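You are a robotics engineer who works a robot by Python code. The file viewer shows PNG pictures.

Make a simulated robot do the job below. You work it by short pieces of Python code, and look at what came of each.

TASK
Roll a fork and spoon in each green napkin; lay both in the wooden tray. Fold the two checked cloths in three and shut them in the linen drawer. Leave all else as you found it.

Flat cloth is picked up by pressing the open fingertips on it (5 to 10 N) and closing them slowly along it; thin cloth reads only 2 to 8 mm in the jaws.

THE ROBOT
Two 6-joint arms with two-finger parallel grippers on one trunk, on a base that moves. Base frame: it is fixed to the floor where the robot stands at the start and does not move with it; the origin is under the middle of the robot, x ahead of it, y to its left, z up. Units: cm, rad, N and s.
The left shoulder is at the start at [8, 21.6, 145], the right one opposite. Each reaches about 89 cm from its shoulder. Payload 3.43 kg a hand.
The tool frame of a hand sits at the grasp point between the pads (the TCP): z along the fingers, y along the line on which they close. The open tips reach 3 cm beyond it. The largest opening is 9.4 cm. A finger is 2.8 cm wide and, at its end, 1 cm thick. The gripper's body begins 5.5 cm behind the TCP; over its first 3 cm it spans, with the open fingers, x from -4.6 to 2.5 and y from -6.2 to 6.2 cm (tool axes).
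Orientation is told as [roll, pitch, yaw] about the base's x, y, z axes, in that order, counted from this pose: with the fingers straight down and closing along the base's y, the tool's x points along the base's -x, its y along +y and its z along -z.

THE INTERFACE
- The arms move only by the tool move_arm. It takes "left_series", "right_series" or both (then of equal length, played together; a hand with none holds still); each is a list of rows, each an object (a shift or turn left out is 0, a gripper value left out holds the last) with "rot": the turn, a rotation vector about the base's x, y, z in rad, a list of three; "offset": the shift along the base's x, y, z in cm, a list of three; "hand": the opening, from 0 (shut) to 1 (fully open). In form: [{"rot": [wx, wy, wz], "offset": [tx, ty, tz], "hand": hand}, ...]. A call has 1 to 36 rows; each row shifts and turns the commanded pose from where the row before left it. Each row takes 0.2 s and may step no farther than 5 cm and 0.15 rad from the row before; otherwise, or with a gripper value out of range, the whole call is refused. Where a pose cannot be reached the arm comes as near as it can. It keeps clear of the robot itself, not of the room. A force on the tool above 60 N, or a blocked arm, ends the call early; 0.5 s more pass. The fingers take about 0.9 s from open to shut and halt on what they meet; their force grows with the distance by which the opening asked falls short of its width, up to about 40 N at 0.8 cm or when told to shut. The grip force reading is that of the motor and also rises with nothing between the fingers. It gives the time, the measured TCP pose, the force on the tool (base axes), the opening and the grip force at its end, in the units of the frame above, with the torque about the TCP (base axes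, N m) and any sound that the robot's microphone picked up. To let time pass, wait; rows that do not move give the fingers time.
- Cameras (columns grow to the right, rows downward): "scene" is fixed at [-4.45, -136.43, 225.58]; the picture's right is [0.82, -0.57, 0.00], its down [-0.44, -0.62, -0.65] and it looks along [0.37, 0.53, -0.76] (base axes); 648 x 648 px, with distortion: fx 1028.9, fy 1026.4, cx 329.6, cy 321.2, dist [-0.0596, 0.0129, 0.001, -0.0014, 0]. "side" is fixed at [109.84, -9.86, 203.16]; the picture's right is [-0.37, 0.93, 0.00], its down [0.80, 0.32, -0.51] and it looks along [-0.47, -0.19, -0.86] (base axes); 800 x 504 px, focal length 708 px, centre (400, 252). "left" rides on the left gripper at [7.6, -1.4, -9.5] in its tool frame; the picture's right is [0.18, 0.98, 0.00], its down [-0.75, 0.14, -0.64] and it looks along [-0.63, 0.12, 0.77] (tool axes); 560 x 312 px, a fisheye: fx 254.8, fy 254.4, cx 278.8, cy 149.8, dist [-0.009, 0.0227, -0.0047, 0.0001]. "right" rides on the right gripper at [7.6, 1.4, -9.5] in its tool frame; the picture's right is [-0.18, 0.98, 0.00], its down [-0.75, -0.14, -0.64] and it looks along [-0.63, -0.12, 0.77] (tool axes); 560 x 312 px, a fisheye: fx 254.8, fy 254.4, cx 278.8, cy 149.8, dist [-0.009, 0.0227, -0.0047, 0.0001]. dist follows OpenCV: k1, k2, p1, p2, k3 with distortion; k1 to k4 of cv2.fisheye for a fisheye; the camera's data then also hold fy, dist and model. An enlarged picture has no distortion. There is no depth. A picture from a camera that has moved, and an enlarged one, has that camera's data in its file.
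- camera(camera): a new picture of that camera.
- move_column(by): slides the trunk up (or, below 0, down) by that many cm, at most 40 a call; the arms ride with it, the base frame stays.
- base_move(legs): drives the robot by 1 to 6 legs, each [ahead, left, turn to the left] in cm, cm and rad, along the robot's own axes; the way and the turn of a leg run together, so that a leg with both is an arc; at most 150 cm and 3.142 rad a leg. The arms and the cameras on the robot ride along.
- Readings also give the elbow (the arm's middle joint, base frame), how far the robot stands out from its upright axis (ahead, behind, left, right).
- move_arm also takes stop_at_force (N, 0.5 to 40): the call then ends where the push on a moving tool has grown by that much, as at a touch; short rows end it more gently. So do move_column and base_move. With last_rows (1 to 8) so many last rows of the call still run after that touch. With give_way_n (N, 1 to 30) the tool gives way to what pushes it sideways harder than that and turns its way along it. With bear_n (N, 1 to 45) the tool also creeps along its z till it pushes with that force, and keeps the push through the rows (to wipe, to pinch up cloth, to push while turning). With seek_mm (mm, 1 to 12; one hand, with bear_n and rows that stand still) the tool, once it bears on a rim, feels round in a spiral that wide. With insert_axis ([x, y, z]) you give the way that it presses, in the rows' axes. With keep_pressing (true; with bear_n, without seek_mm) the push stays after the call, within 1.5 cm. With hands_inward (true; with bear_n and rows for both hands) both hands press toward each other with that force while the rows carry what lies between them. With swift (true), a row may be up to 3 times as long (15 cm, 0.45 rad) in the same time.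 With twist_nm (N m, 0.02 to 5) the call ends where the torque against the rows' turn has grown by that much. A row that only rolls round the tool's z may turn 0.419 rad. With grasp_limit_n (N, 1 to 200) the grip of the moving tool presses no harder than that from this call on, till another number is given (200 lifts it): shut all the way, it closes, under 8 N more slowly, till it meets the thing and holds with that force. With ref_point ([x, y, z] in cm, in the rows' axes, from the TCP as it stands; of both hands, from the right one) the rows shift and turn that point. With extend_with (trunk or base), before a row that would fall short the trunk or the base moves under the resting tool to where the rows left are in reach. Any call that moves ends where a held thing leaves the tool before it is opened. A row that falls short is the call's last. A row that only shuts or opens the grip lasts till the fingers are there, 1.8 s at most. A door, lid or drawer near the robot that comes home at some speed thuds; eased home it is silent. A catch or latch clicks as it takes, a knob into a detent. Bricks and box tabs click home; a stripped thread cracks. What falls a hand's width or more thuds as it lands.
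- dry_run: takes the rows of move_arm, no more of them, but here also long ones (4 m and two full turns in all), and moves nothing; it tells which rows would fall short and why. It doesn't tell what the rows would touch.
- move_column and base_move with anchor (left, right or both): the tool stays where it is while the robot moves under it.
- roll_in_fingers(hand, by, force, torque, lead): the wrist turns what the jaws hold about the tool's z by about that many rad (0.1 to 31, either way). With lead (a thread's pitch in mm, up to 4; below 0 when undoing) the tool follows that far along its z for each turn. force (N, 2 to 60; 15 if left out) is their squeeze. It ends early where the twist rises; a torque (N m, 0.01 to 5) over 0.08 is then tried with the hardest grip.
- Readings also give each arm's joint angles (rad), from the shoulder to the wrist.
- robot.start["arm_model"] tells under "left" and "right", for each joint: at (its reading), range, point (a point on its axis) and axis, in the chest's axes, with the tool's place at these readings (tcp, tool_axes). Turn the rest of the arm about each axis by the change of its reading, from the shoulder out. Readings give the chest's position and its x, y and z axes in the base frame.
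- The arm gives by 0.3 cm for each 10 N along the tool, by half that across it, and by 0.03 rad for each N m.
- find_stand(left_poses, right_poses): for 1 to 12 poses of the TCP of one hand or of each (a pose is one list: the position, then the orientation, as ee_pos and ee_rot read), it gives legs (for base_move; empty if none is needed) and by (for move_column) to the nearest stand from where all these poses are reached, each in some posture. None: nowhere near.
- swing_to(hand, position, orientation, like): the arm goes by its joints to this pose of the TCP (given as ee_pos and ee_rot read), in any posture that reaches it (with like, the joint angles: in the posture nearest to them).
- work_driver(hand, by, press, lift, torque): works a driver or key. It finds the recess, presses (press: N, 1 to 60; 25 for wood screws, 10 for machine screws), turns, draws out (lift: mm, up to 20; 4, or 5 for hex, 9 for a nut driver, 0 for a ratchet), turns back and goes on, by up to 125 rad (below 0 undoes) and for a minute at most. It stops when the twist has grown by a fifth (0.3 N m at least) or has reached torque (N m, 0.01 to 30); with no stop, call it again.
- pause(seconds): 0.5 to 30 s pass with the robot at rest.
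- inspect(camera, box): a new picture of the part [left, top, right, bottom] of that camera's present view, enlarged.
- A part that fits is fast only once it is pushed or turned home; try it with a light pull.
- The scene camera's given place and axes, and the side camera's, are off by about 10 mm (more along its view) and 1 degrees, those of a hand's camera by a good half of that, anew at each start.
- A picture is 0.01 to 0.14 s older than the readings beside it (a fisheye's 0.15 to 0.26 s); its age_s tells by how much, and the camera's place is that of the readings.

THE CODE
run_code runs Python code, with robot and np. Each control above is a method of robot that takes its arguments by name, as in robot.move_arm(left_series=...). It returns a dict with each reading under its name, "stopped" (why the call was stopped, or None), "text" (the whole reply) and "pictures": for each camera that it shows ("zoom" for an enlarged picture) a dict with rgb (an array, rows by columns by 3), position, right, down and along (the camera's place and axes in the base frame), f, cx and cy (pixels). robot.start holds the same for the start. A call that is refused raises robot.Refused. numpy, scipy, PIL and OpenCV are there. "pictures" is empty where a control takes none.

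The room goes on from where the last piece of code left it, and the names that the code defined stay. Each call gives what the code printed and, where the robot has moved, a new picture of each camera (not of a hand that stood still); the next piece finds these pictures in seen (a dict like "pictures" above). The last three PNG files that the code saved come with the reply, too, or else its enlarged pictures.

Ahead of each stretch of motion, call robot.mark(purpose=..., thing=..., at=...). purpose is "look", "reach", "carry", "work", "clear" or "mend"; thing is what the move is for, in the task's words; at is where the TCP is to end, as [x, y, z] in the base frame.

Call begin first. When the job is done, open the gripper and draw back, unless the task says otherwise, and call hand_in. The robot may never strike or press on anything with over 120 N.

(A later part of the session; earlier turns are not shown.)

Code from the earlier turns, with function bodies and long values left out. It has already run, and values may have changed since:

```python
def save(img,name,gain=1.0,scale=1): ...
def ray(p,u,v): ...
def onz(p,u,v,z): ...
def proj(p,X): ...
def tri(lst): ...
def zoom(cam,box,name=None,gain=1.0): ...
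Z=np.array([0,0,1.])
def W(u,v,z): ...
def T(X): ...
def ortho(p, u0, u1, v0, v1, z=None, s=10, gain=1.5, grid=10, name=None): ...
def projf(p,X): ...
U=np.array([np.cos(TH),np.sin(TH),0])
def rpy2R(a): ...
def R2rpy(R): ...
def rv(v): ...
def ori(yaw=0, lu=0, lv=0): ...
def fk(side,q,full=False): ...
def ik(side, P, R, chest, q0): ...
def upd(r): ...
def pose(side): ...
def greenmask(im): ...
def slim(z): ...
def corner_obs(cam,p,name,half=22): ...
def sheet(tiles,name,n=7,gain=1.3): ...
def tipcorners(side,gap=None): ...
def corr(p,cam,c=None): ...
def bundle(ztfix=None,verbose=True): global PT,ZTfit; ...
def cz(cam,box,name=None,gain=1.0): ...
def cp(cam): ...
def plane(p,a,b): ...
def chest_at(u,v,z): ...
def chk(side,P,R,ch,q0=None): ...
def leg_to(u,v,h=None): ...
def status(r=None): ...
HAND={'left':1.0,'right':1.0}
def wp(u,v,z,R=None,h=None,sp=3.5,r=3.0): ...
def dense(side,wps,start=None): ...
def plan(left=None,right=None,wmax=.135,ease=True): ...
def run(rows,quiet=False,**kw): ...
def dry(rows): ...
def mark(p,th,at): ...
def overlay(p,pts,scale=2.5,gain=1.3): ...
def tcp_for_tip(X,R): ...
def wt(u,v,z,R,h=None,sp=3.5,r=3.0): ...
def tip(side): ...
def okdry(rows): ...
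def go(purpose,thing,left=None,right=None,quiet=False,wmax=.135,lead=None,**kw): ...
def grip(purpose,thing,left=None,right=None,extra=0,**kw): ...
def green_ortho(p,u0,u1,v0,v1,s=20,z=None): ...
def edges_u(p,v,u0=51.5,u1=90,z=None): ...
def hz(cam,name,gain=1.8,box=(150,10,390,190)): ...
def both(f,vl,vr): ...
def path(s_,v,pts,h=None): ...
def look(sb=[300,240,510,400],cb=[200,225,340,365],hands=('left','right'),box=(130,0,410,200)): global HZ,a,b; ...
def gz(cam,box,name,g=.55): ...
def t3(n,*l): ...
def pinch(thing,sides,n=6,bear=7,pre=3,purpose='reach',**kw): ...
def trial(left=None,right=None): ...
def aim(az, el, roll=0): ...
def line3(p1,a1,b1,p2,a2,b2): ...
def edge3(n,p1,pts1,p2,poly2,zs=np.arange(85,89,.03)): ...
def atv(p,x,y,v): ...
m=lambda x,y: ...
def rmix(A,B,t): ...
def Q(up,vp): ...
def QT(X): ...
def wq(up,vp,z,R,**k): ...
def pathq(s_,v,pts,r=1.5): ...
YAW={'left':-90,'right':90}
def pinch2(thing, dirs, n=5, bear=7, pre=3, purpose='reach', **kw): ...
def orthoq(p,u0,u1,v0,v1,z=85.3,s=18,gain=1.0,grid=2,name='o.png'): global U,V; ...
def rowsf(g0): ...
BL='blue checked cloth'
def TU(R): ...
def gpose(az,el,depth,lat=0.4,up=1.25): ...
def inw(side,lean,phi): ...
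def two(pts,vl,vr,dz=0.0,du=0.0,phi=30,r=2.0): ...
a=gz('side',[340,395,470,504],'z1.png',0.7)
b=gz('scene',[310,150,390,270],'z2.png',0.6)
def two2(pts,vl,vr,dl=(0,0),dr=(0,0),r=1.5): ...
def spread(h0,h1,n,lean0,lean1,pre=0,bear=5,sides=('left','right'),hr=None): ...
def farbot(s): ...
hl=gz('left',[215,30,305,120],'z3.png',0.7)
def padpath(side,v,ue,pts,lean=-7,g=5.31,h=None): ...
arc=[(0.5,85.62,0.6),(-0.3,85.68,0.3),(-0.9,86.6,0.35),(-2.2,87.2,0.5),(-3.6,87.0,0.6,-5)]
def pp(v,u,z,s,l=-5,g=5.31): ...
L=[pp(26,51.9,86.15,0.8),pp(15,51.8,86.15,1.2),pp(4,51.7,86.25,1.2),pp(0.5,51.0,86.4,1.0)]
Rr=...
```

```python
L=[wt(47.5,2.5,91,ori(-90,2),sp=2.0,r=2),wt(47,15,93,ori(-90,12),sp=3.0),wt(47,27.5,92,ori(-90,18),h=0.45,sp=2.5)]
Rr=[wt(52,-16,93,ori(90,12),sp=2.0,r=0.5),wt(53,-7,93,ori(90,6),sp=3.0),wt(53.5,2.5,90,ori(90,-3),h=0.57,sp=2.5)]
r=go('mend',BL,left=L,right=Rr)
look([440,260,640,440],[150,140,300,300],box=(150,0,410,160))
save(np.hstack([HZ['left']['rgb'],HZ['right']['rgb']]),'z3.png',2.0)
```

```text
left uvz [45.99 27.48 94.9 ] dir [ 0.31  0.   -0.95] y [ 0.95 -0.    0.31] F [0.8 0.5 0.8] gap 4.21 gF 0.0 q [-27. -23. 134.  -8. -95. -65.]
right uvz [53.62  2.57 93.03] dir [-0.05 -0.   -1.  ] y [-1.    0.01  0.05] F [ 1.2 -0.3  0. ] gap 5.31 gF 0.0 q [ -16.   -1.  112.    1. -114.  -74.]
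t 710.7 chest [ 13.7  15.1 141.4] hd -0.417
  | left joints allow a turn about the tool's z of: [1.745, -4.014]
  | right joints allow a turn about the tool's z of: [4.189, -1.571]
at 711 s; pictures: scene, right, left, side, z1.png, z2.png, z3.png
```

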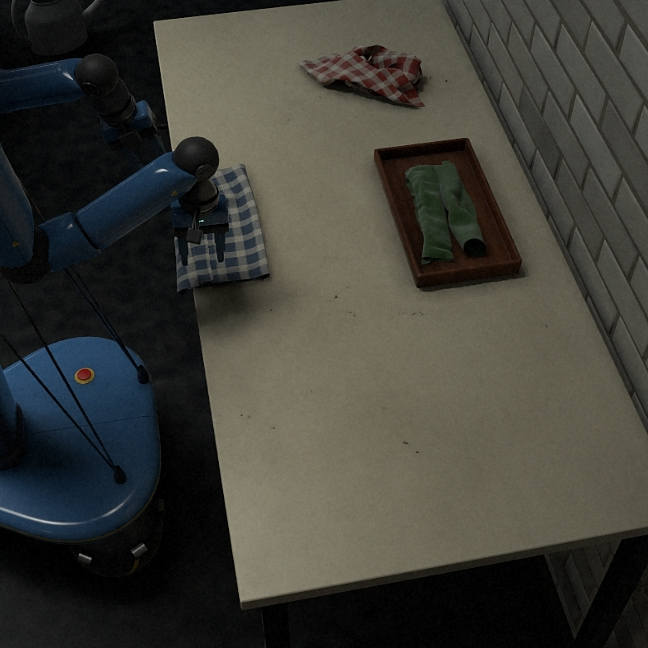

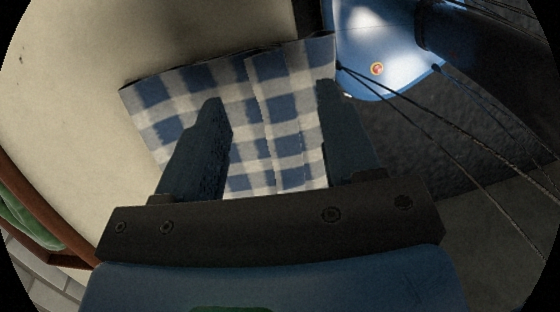

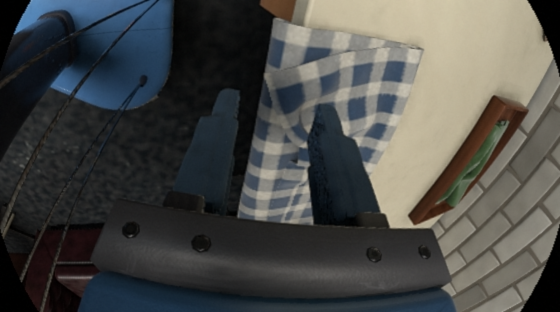

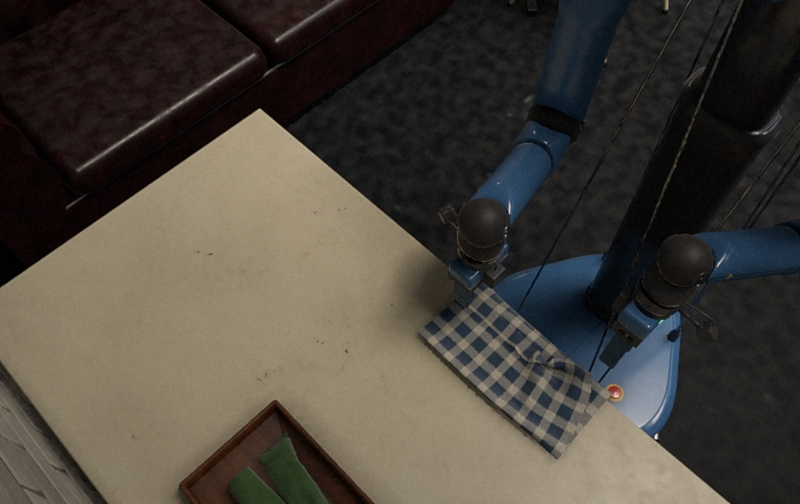

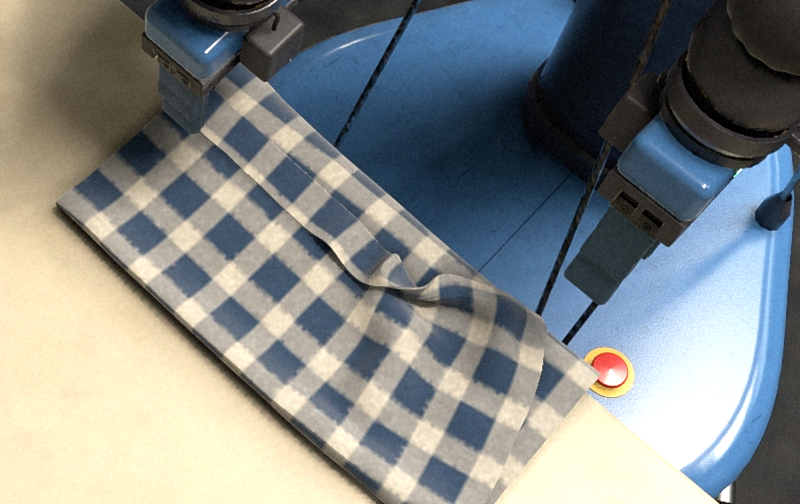

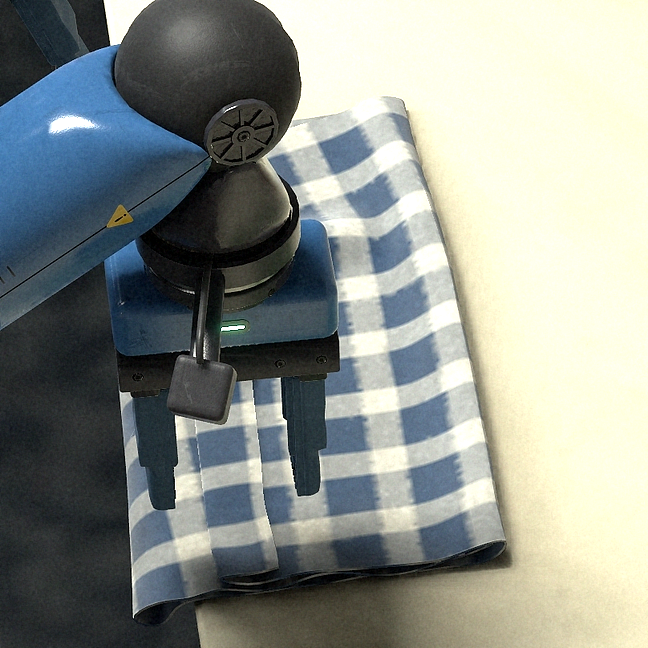

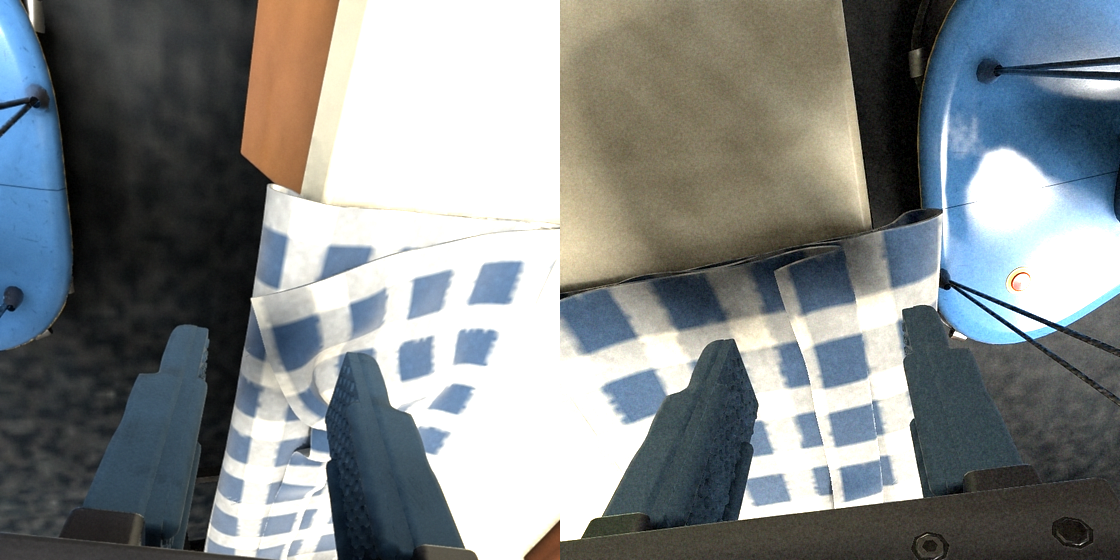

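```python
hl=gz('left',[235,40,345,170],'z3.png',0.8)
a2=gz('side',[530,330,630,410],'z1.png',0.7)
hr=gz('right',[225,30,325,110],'z4.png',0.6)
t3('L corner',(a,541,318),(HZ['left'],251,297))
t3('R hem corner',(b,277,568),(HZ['right'],216,268))
t3('R hinge',(b,218,575),(HZ['right'],282,246))
```

```text
L corner [48.7 26.3 83.9] [0.08, 0.08]
R hem corner [54.8  0.4 86.1] [0.03, 0.03]
R hinge [52.2 -0.1 86.7] [0.03, 0.03]
at 711 s; pictures: z3.png, z1.png, z4.png
```

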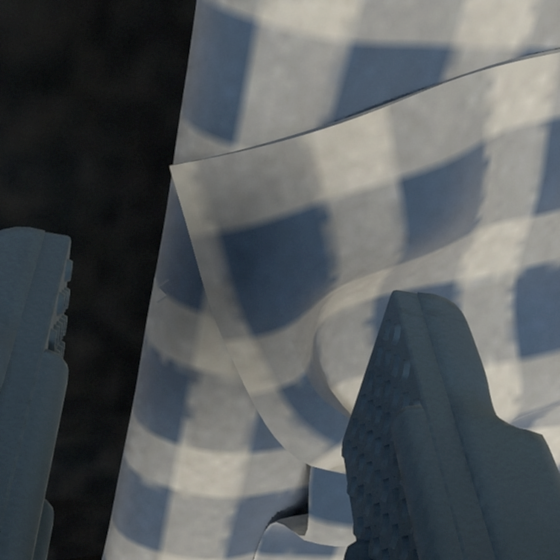

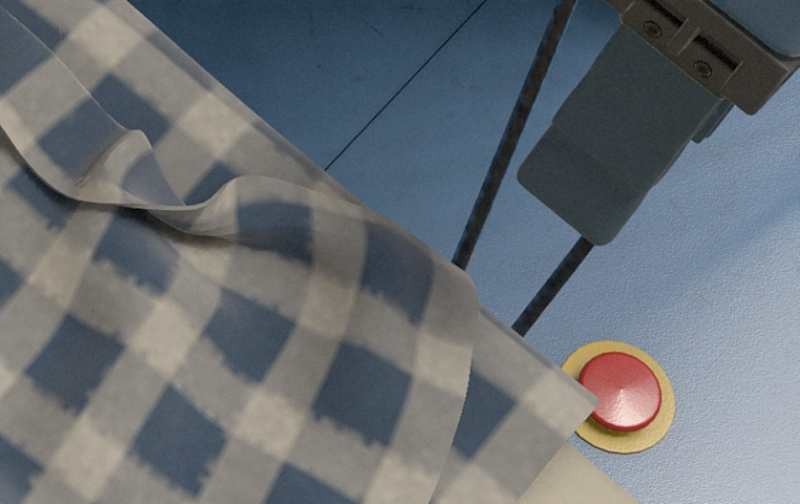

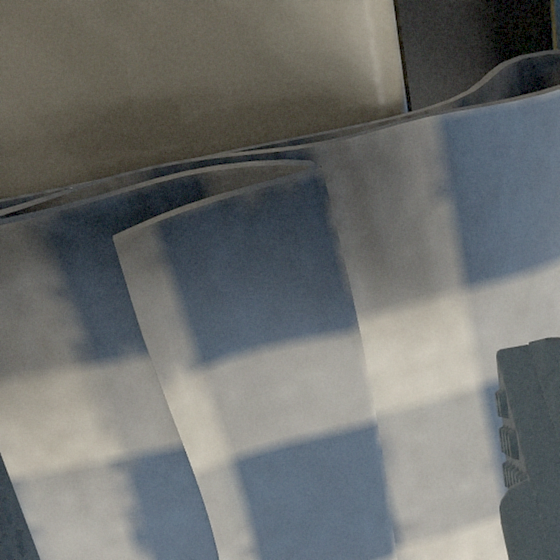

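```python
for nm,pa,ph in (('0',(470,275),(171,166)),('1.5',(432,250),(190,235)),('3.9',(368,212),(207,305)),('5.5',(318,188),(228,355)),('7.9',(237,178),(275,440)),('9.4',(200,208),(310,465))):
    t3(nm,(a2,*pa),(hl,*ph))
hr2=gz('right',[240,150,330,200],'z4.png',0.6)
a3=gz('side',[520,335,580,380],'z1.png',0.7)
hl2=gz('left',[270,110,330,190],'z3.png',0.8)
```

```text
0 [48.7 26.4 84.1] [0.03, 0.03]
1.5 [49.1 25.2 84.7] [0.01, 0.01]
3.9 [49.7 23.4 84.9] [0.17, 0.17]
5.5 [50.3 22.1 85.1] [0.28, 0.28]
7.9 [51.8 20.2 85.8] [0.06, 0.06]
9.4 [53.  19.8 85.9] [0.29, 0.29]
at 711 s; pictures: z4.png, z1.png, z3.png
```

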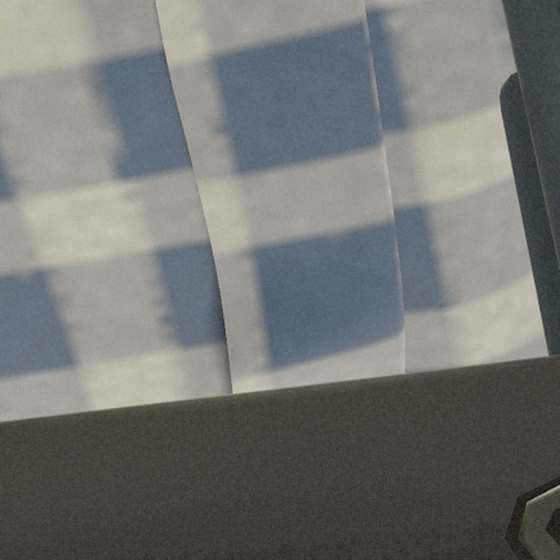

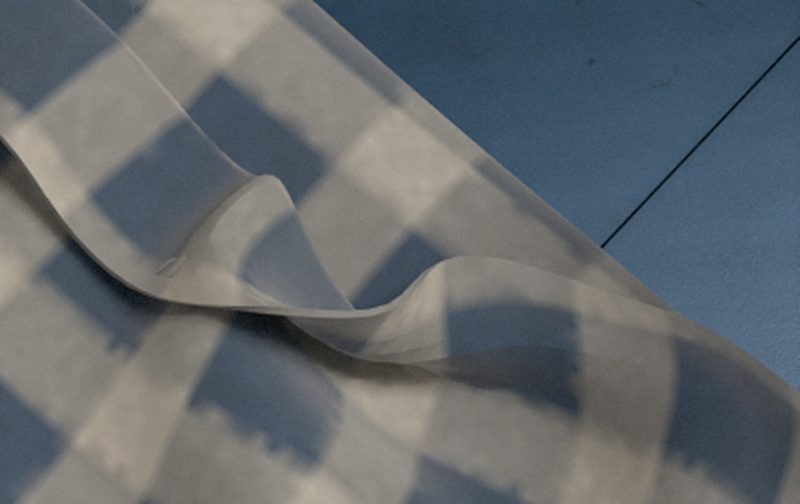

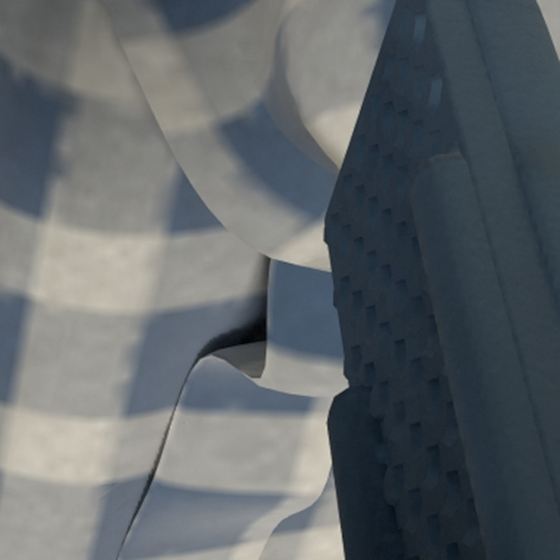

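```python
arc=[(0.6,87.0,1.0,-5),(0.5,85.58,0.5,-6),(-0.35,85.62,0.3,-6),(-1.0,86.4,0.3,-6),(-2.2,86.8,0.4,-5)]
Rr=padpath('right',1.9,54.8,arc)
r=go('mend',BL,right=Rr)
print(farbot('right'))
look([440,260,640,440],[150,140,300,300],hands=('right',),box=(170,0,390,160))
```

```text
left uvz [46.06 27.51 94.91] dir [ 0.31  0.   -0.95] y [0.95 0.   0.31] F [0.4 0.7 0.8] gap 4.21 gF 0.0 q [-27. -23. 134.  -8. -95. -65.]
right uvz [50.26  1.94 90.05] dir [-0.09  0.   -1.  ] y [-1.   -0.    0.09] F [1.6 0.3 1.2] gap 5.31 gF 0.1 q [ -15.   -6.  112.    2. -111.  -74.]
t 714.2 chest [ 13.7  15.1 141.4] hd -0.417
  | right joints allow a turn about the tool's z of: [4.189, -1.571]
(array([52.63,  1.96, 86.82]), array([47.34,  1.94, 87.31]))
at 714 s; pictures: scene, right, side, z3.png, z1.png, z2.png
```

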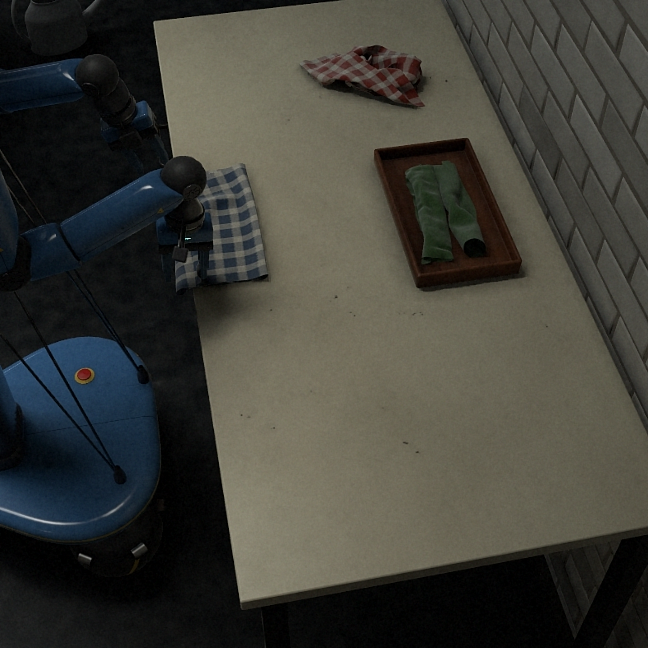

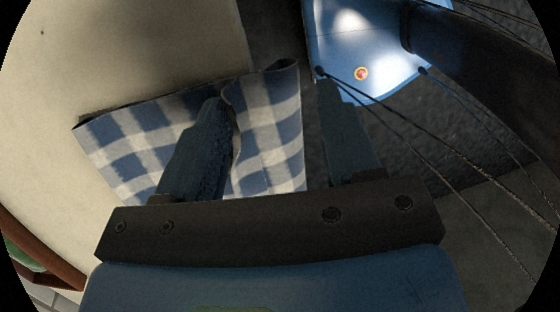

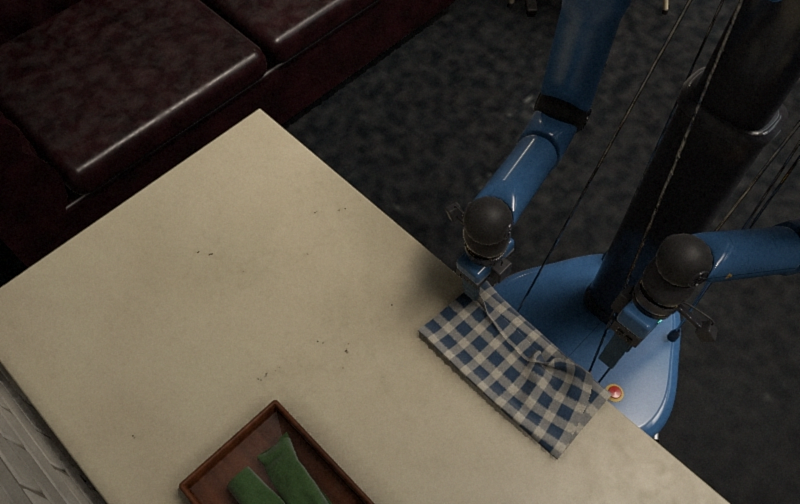

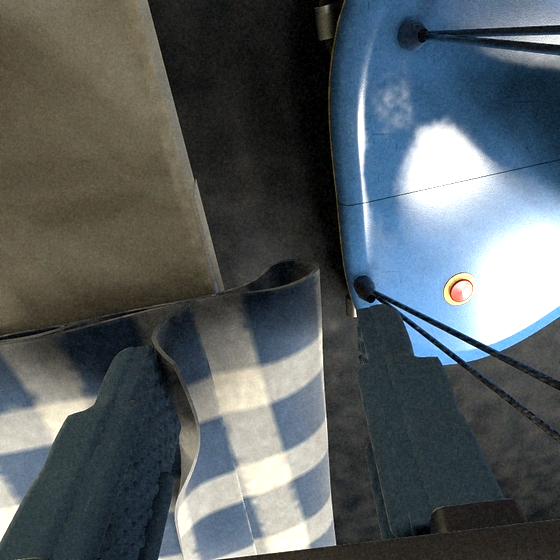

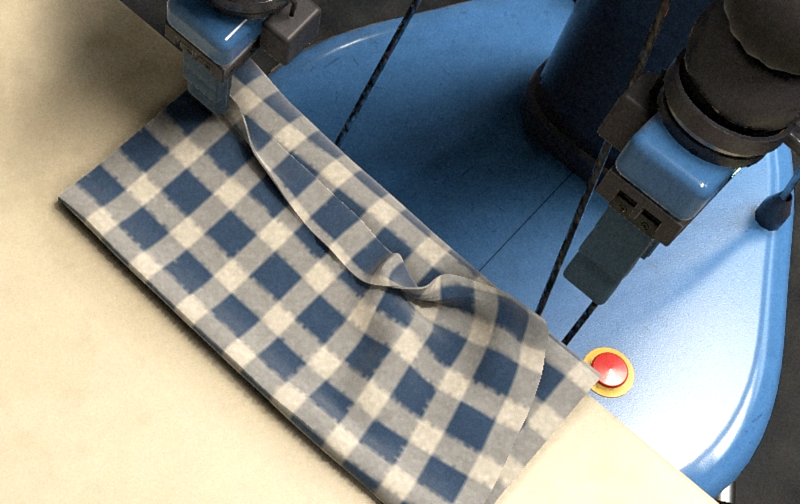

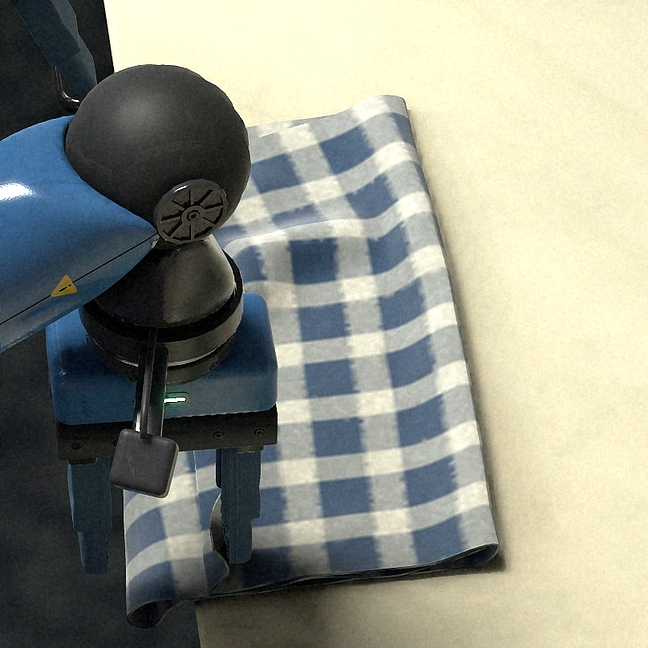

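```python
mark('mend',BL,W(52,1.9,89.4))
ax=np.cross(-Z,U)
n=8; rows=[]
tgt=np.array([52.0,1.9,86.4]); cur=tip('right'); dv=W(*tgt)-W(*cur)
for k in range(1,n+1):
    rows.append({'hand':0.57*(1-k/n),'offset':(dv/n).tolist(),'rot':(ax*np.radians(3)/n).tolist()})
rows+=[{'hand':0.0}]*2
r=upd(robot.move_arm(right_series=rows,grasp_limit_n=12)); HAND['right']=0; status(); print(tip('right'))
look([440,260,640,440],[150,140,300,300],hands=('right',),box=(190,10,370,150))
```

```text
left uvz [46.06 27.51 94.91] dir [ 0.31  0.   -0.95] y [0.95 0.   0.31] F [0.6 0.7 0.9] gap 4.21 gF 0.1 q [-27. -23. 134.  -8. -95. -65.]
right uvz [52.26  1.8  89.36] dir [-0.04  0.   -1.  ] y [-1.   -0.    0.04] F [1.7 0.9 0. ] gap 2.09 gF 0.1 q [ -15.   -5.  110.    1. -107.  -75.]
t 716.7 chest [ 13.7  15.1 141.4] hd -0.417
[52.14145767  1.80116089 86.36217174]
at 718 s; pictures: scene, right, side, z3.png, z1.png, z2.png
```

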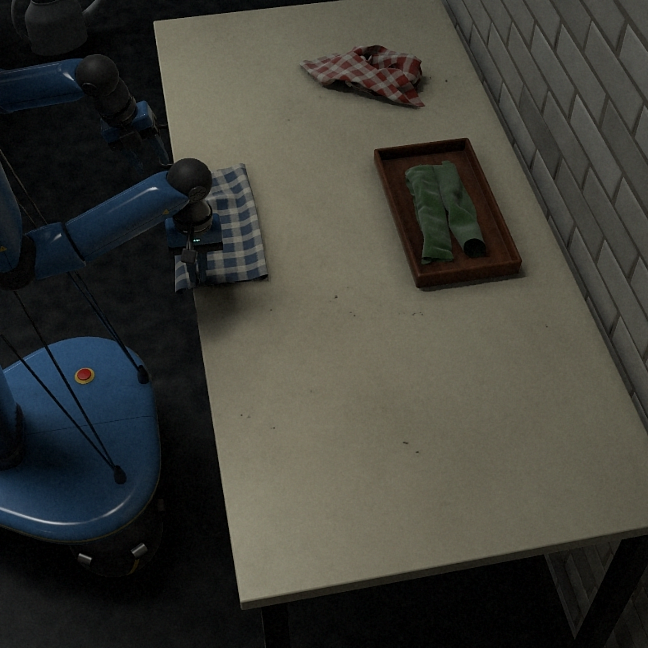

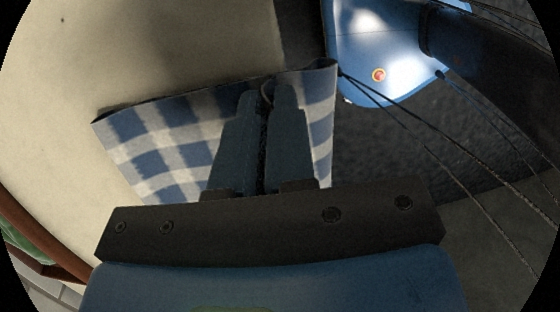

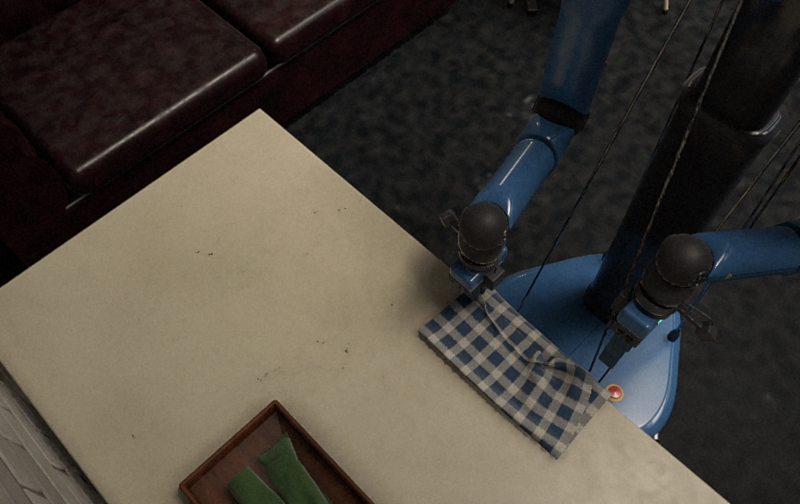

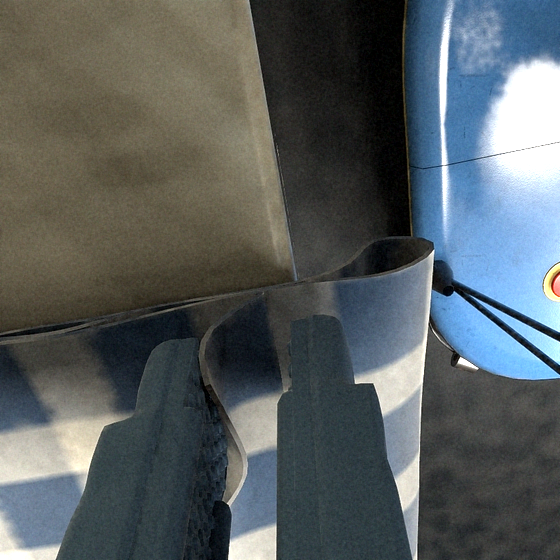

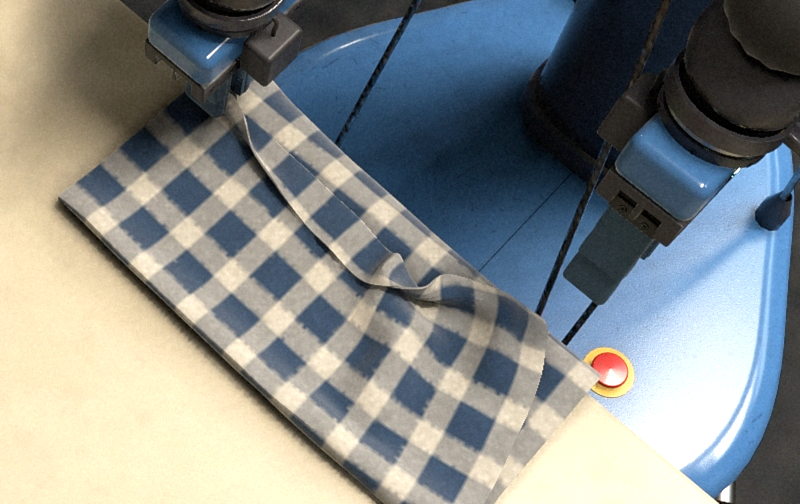

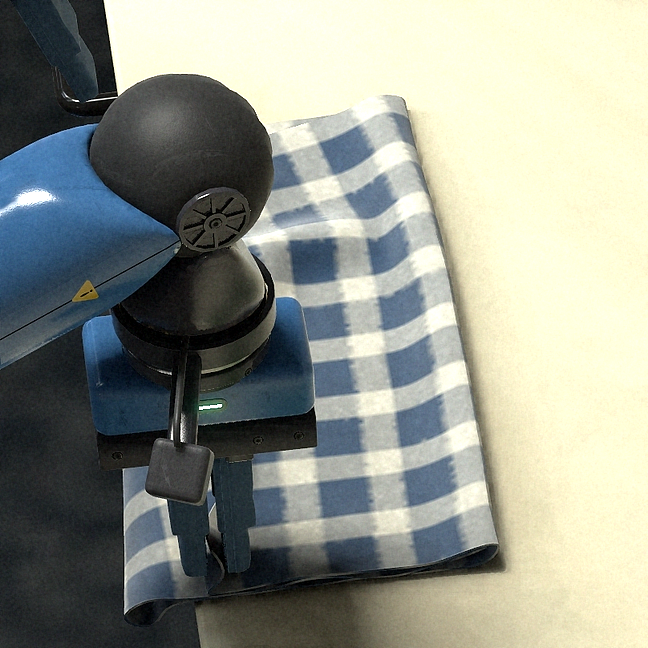

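```python
r=upd(robot.move_arm(right_series=[{'hand':0.0}]*3,grasp_limit_n=15)); status()
look([440,260,640,440],[150,140,300,300],hands=('right',),box=(190,10,370,150))
```

```text
left uvz [46.06 27.51 94.91] dir [ 0.31  0.   -0.95] y [0.95 0.   0.31] F [0.6 0.7 0.9] gap 4.21 gF 0.1 q [-27. -23. 134.  -8. -95. -65.]
right uvz [52.31  1.81 89.37] dir [-0.04  0.   -1.  ] y [-1.   -0.    0.04] F [2.9 0.4 0.8] gap 0.21 gF 16.5 q [ -15.   -5.  110.    1. -107.  -75.]
t 718.5 chest [ 13.7  15.1 141.4] hd -0.417
at 719 s; pictures: scene, right, side, z3.png, z1.png, z2.png
```

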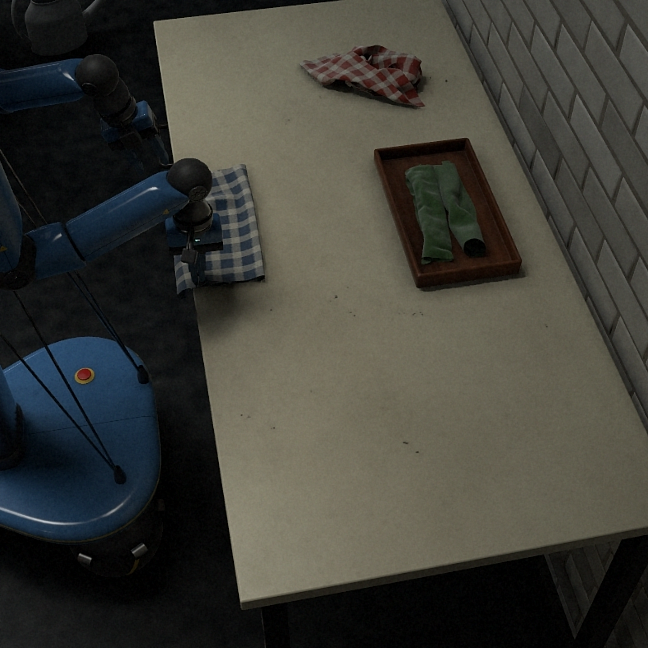

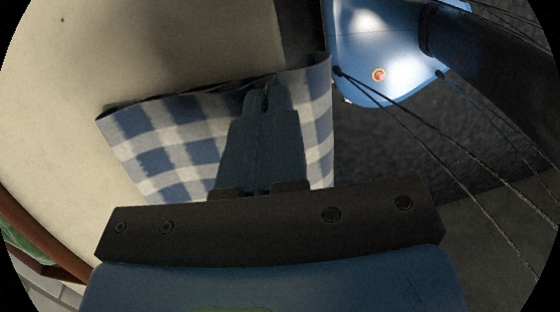

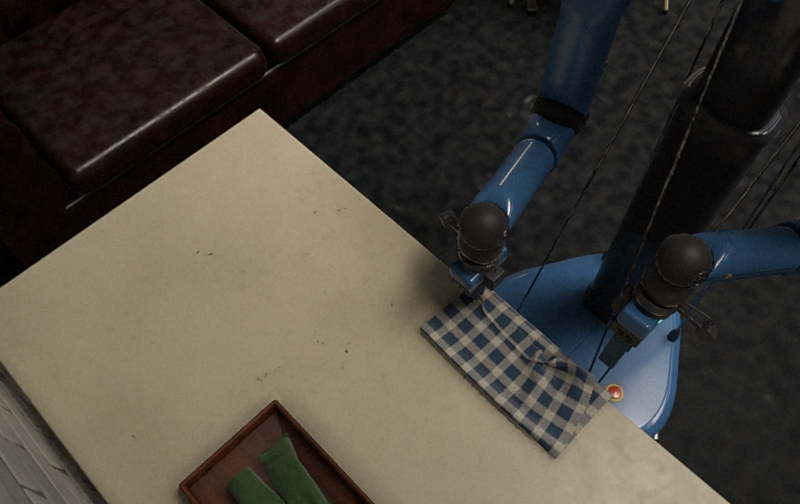

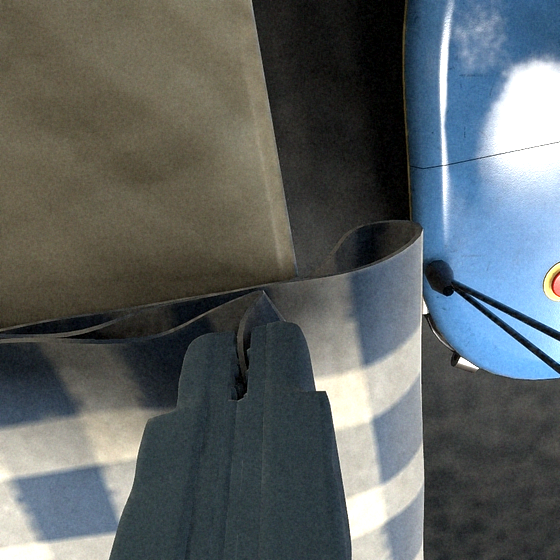

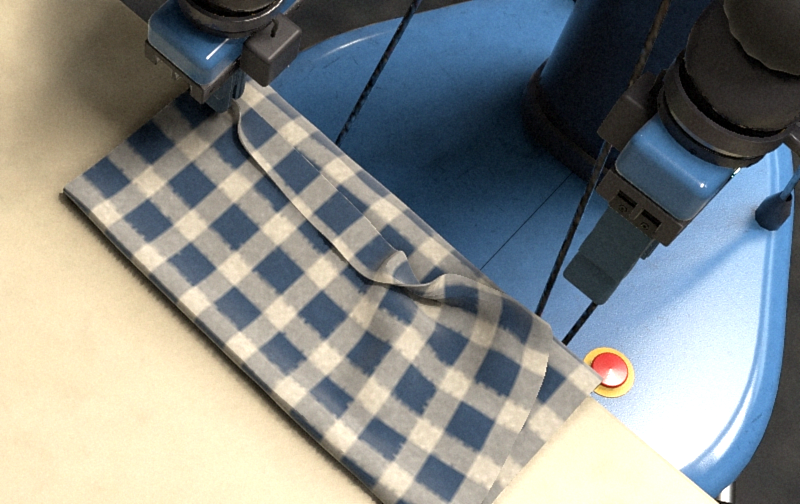

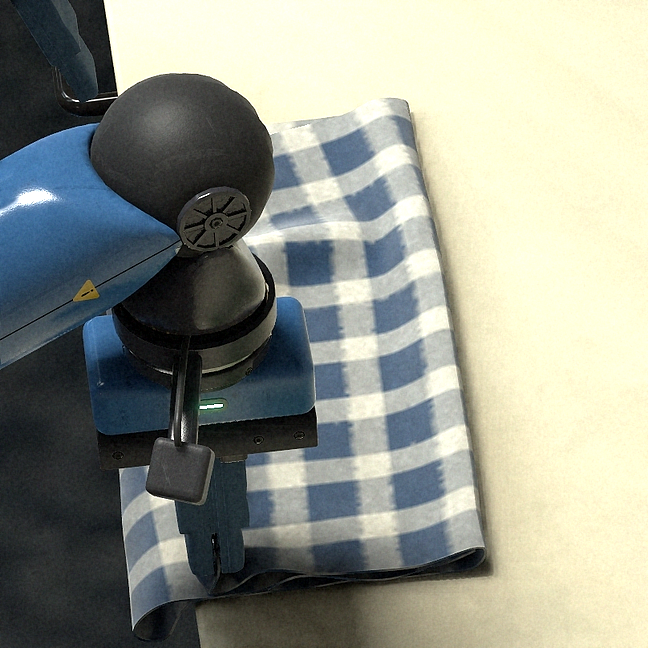

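```python
r=go('mend',BL,right=[wt(51.6,1.6,88.5,ori(90,8),sp=0.8,r=1),wt(52.3,1.3,92.5,ori(90,22),sp=1.0)])
look([440,240,660,440],[150,140,300,300],hands=('right','left'),box=(130,0,430,220))
save(np.hstack([HZ['left']['rgb'],HZ['right']['rgb']]),'z3.png',1.5)
```

```text
left uvz [46.04 27.5  94.91] dir [ 0.31  0.   -0.95] y [0.95 0.   0.31] F [0.5 0.6 1. ] gap 4.21 gF 0.1 q [-27. -23. 134.  -8. -95. -65.]
right uvz [51.13  1.3  95.37] dir [ 0.38  0.   -0.93] y [-0.93 -0.   -0.38] F [ 1.4  0.7 -0.7] gap 0.18 gF 16.6 q [-20. -18. 130.  -7. -91. -72.]
t 720.5 chest [ 13.7  15.1 141.4] hd -0.417
  | right joints allow a turn about the tool's z of: [4.189, -1.745]
at 721 s; pictures: scene, right, side, z1.png, z2.png, z3.png
```

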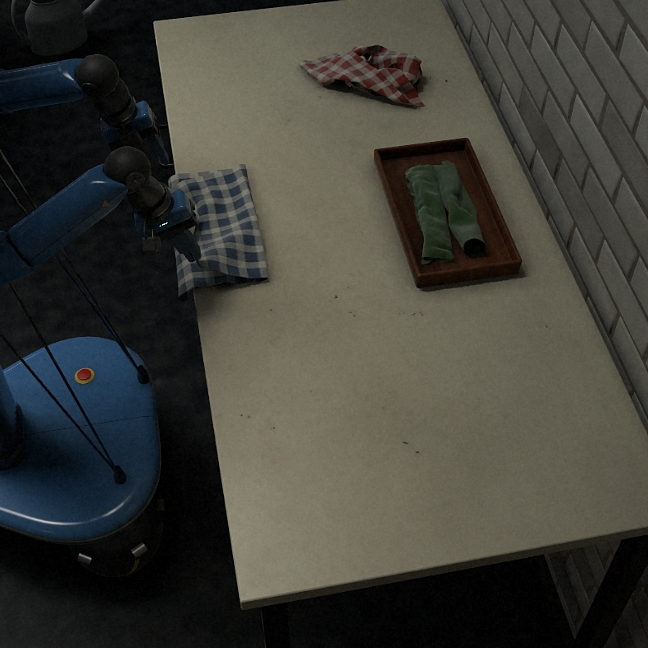

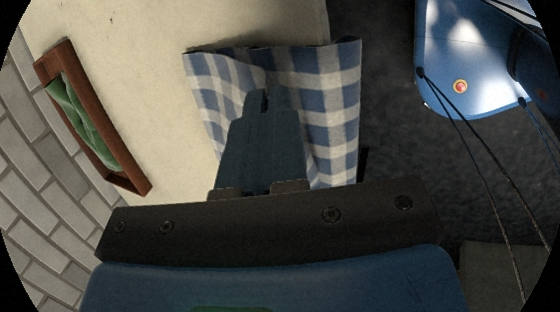

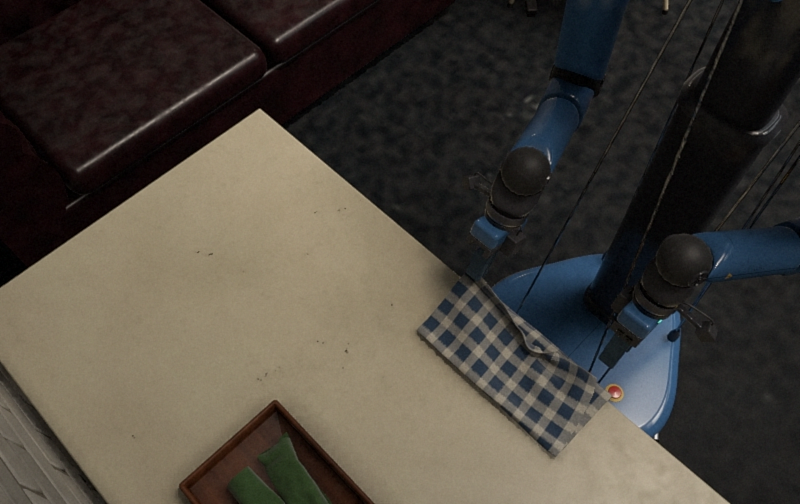

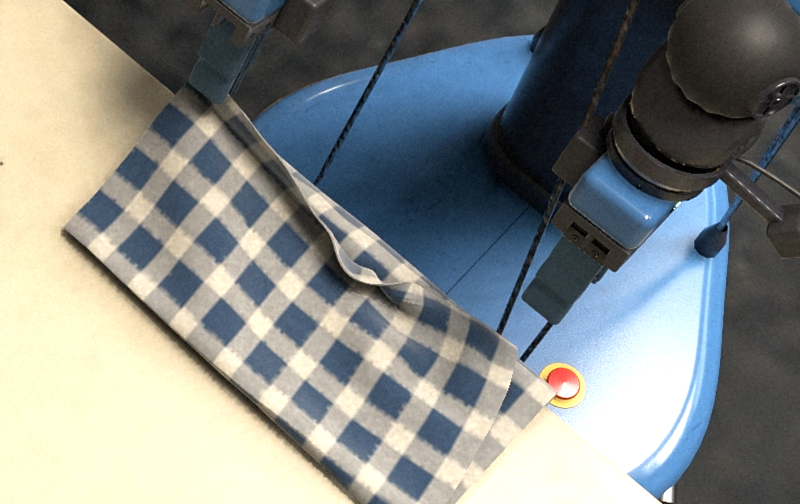

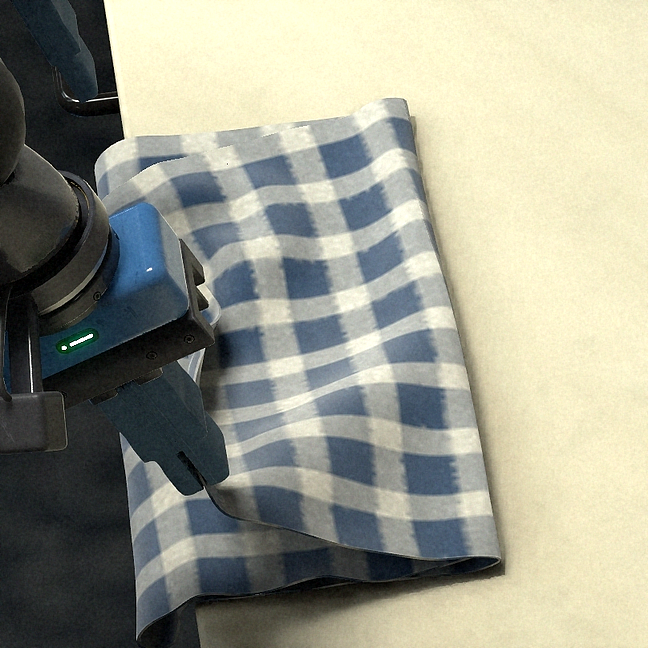

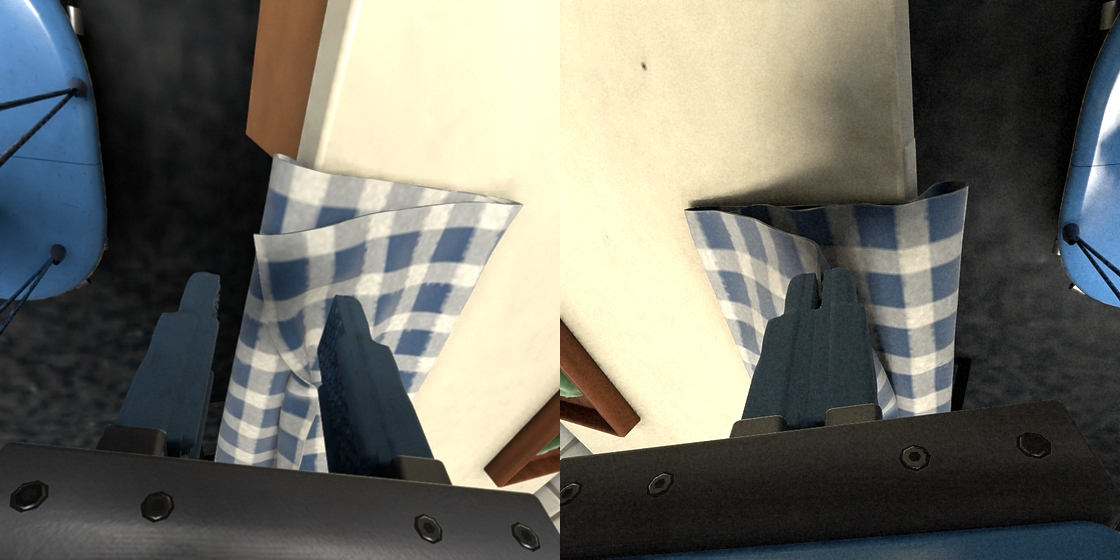

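```python
r=go('mend',BL,right=[wt(50.6,1.2,90.3,ori(90,28),sp=0.8,r=1),wt(49.6,1.4,87.0,ori(90,32),sp=0.7)])
look([440,240,660,440],[150,140,300,300],hands=('right','left'),box=(130,0,430,220))
save(np.hstack([HZ['left']['rgb'],HZ['right']['rgb']]),'z3.png',1.5)
```

```text
left uvz [46.06 27.51 94.91] dir [ 0.31  0.   -0.95] y [0.95 0.   0.31] F [0.6 0.8 1. ] gap 4.21 gF 0.0 q [-27. -23. 134.  -8. -95. -65.]
right uvz [48.07  1.43 89.54] dir [ 0.53  0.   -0.85] y [-0.85 -0.   -0.53] F [2.  1.4 2.2] gap 0.18 gF 16.2 q [-27. -29. 124. -15. -67. -61.]
t 723.6 chest [ 13.7  15.1 141.4] hd -0.417
  | right joints allow a turn about the tool's z of: [4.014, -1.92]
at 724 s; pictures: scene, right, side, z1.png, z2.png, z3.png
```

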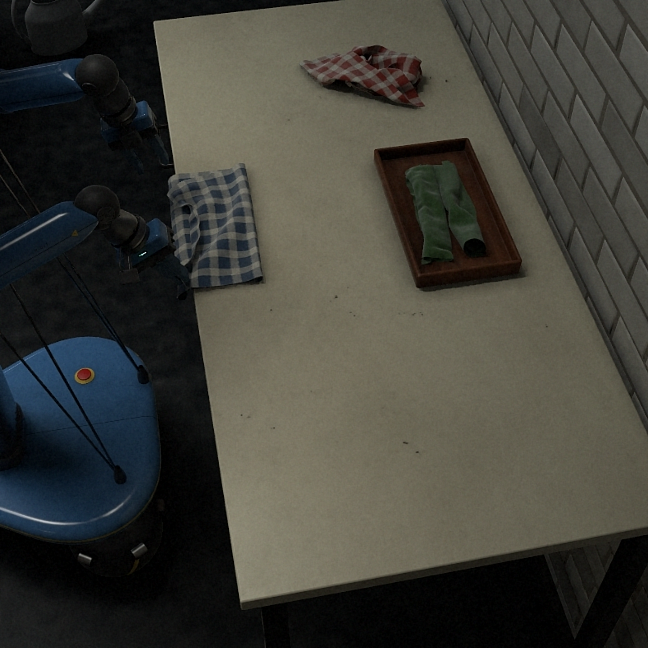

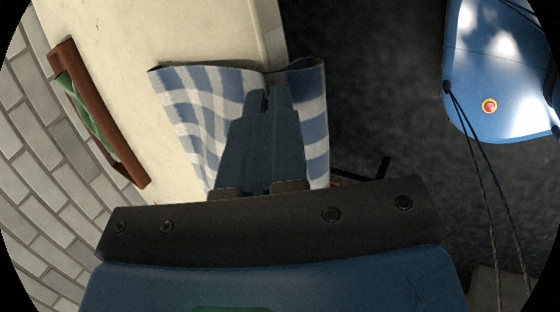

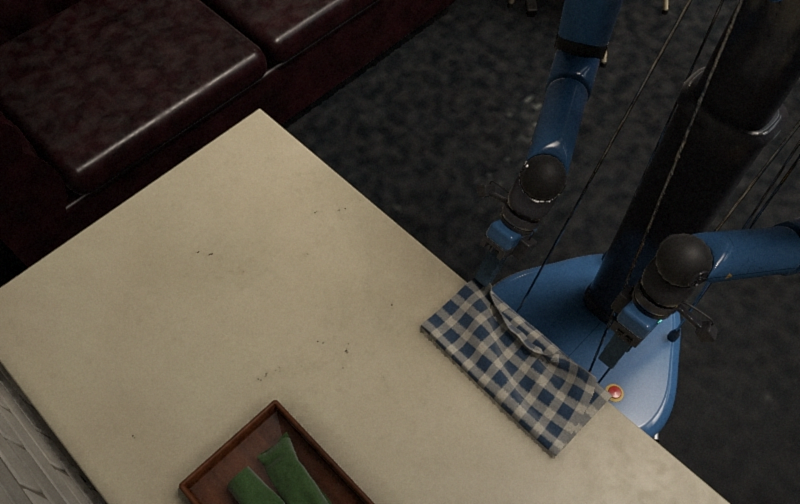

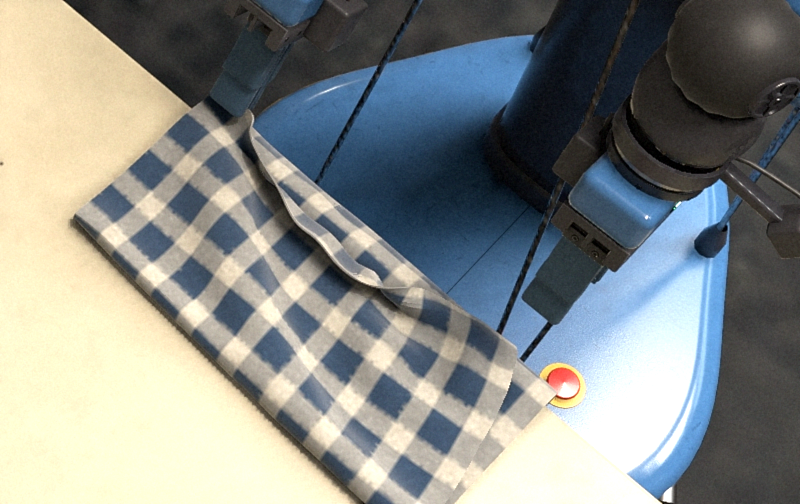

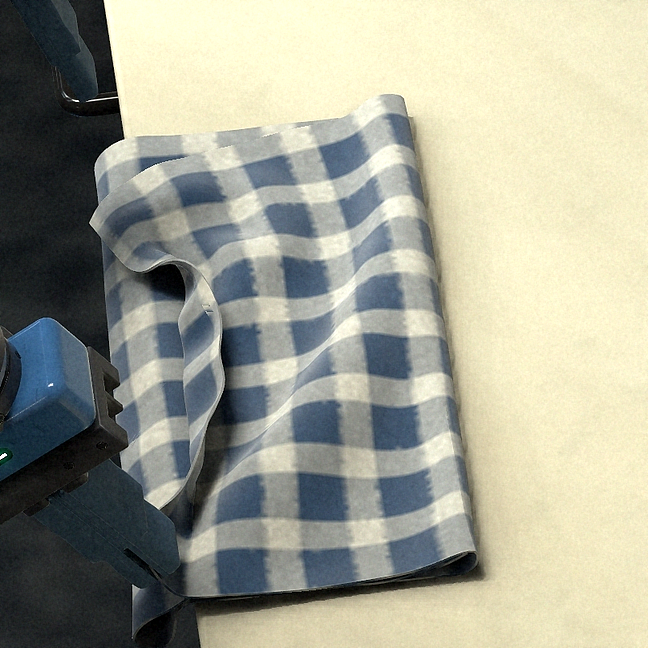

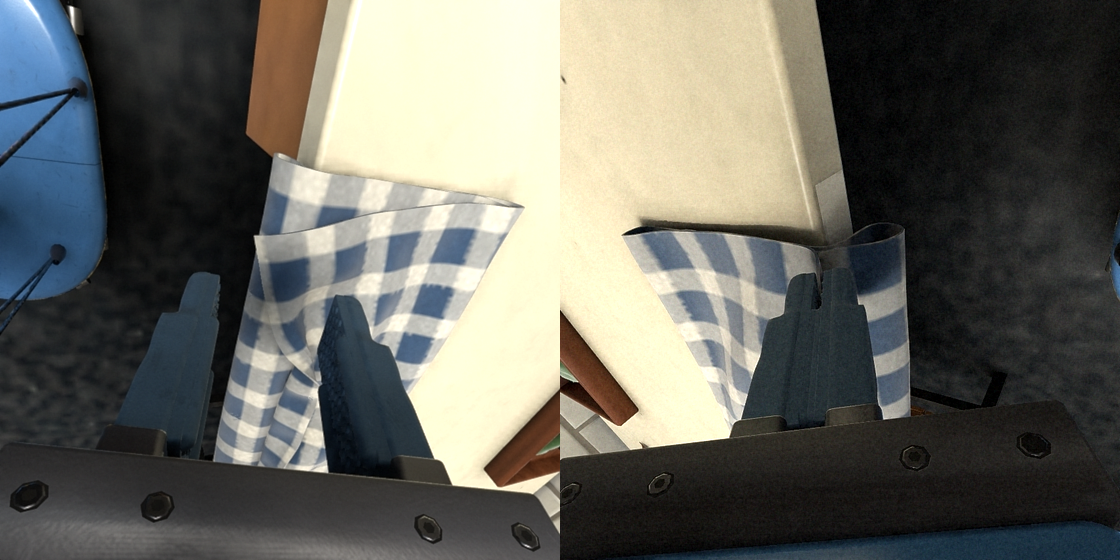

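```python
o=ortho(a,42,72,-4,36,z=85.6,s=18,gain=1.8,grid=2,name='o2.png')
o=ortho(b,42,72,-4,36,z=85.6,s=18,gain=2.0,grid=2,name='o1.png')
t3('far fold R',(b,477,556),(a,75,218))
t3('near loop R',(b,135,638),(HZ['right'],343,226))
t3('L corner',(b,90,224),(HZ['left'],254,235))
t3('near loop L',(b,96,165),(HZ['left'],274,155))
t3('bow',(b,220,320),(a,362,283))
```

```text
far fold R [63.9 -0.5 86. ] [0.03, 0.03]
near loop R [48.  -0.2 83.3] [0.14, 0.14]
L corner [48.6 27.2 83.8] [0.0, 0.0]
near loop L [49.1 31.4 83.8] [0.15, 0.15]
bow [53.8 17.  86.2] [0.35, 0.35]
at 724 s; pictures: o2.png, o1.png
```

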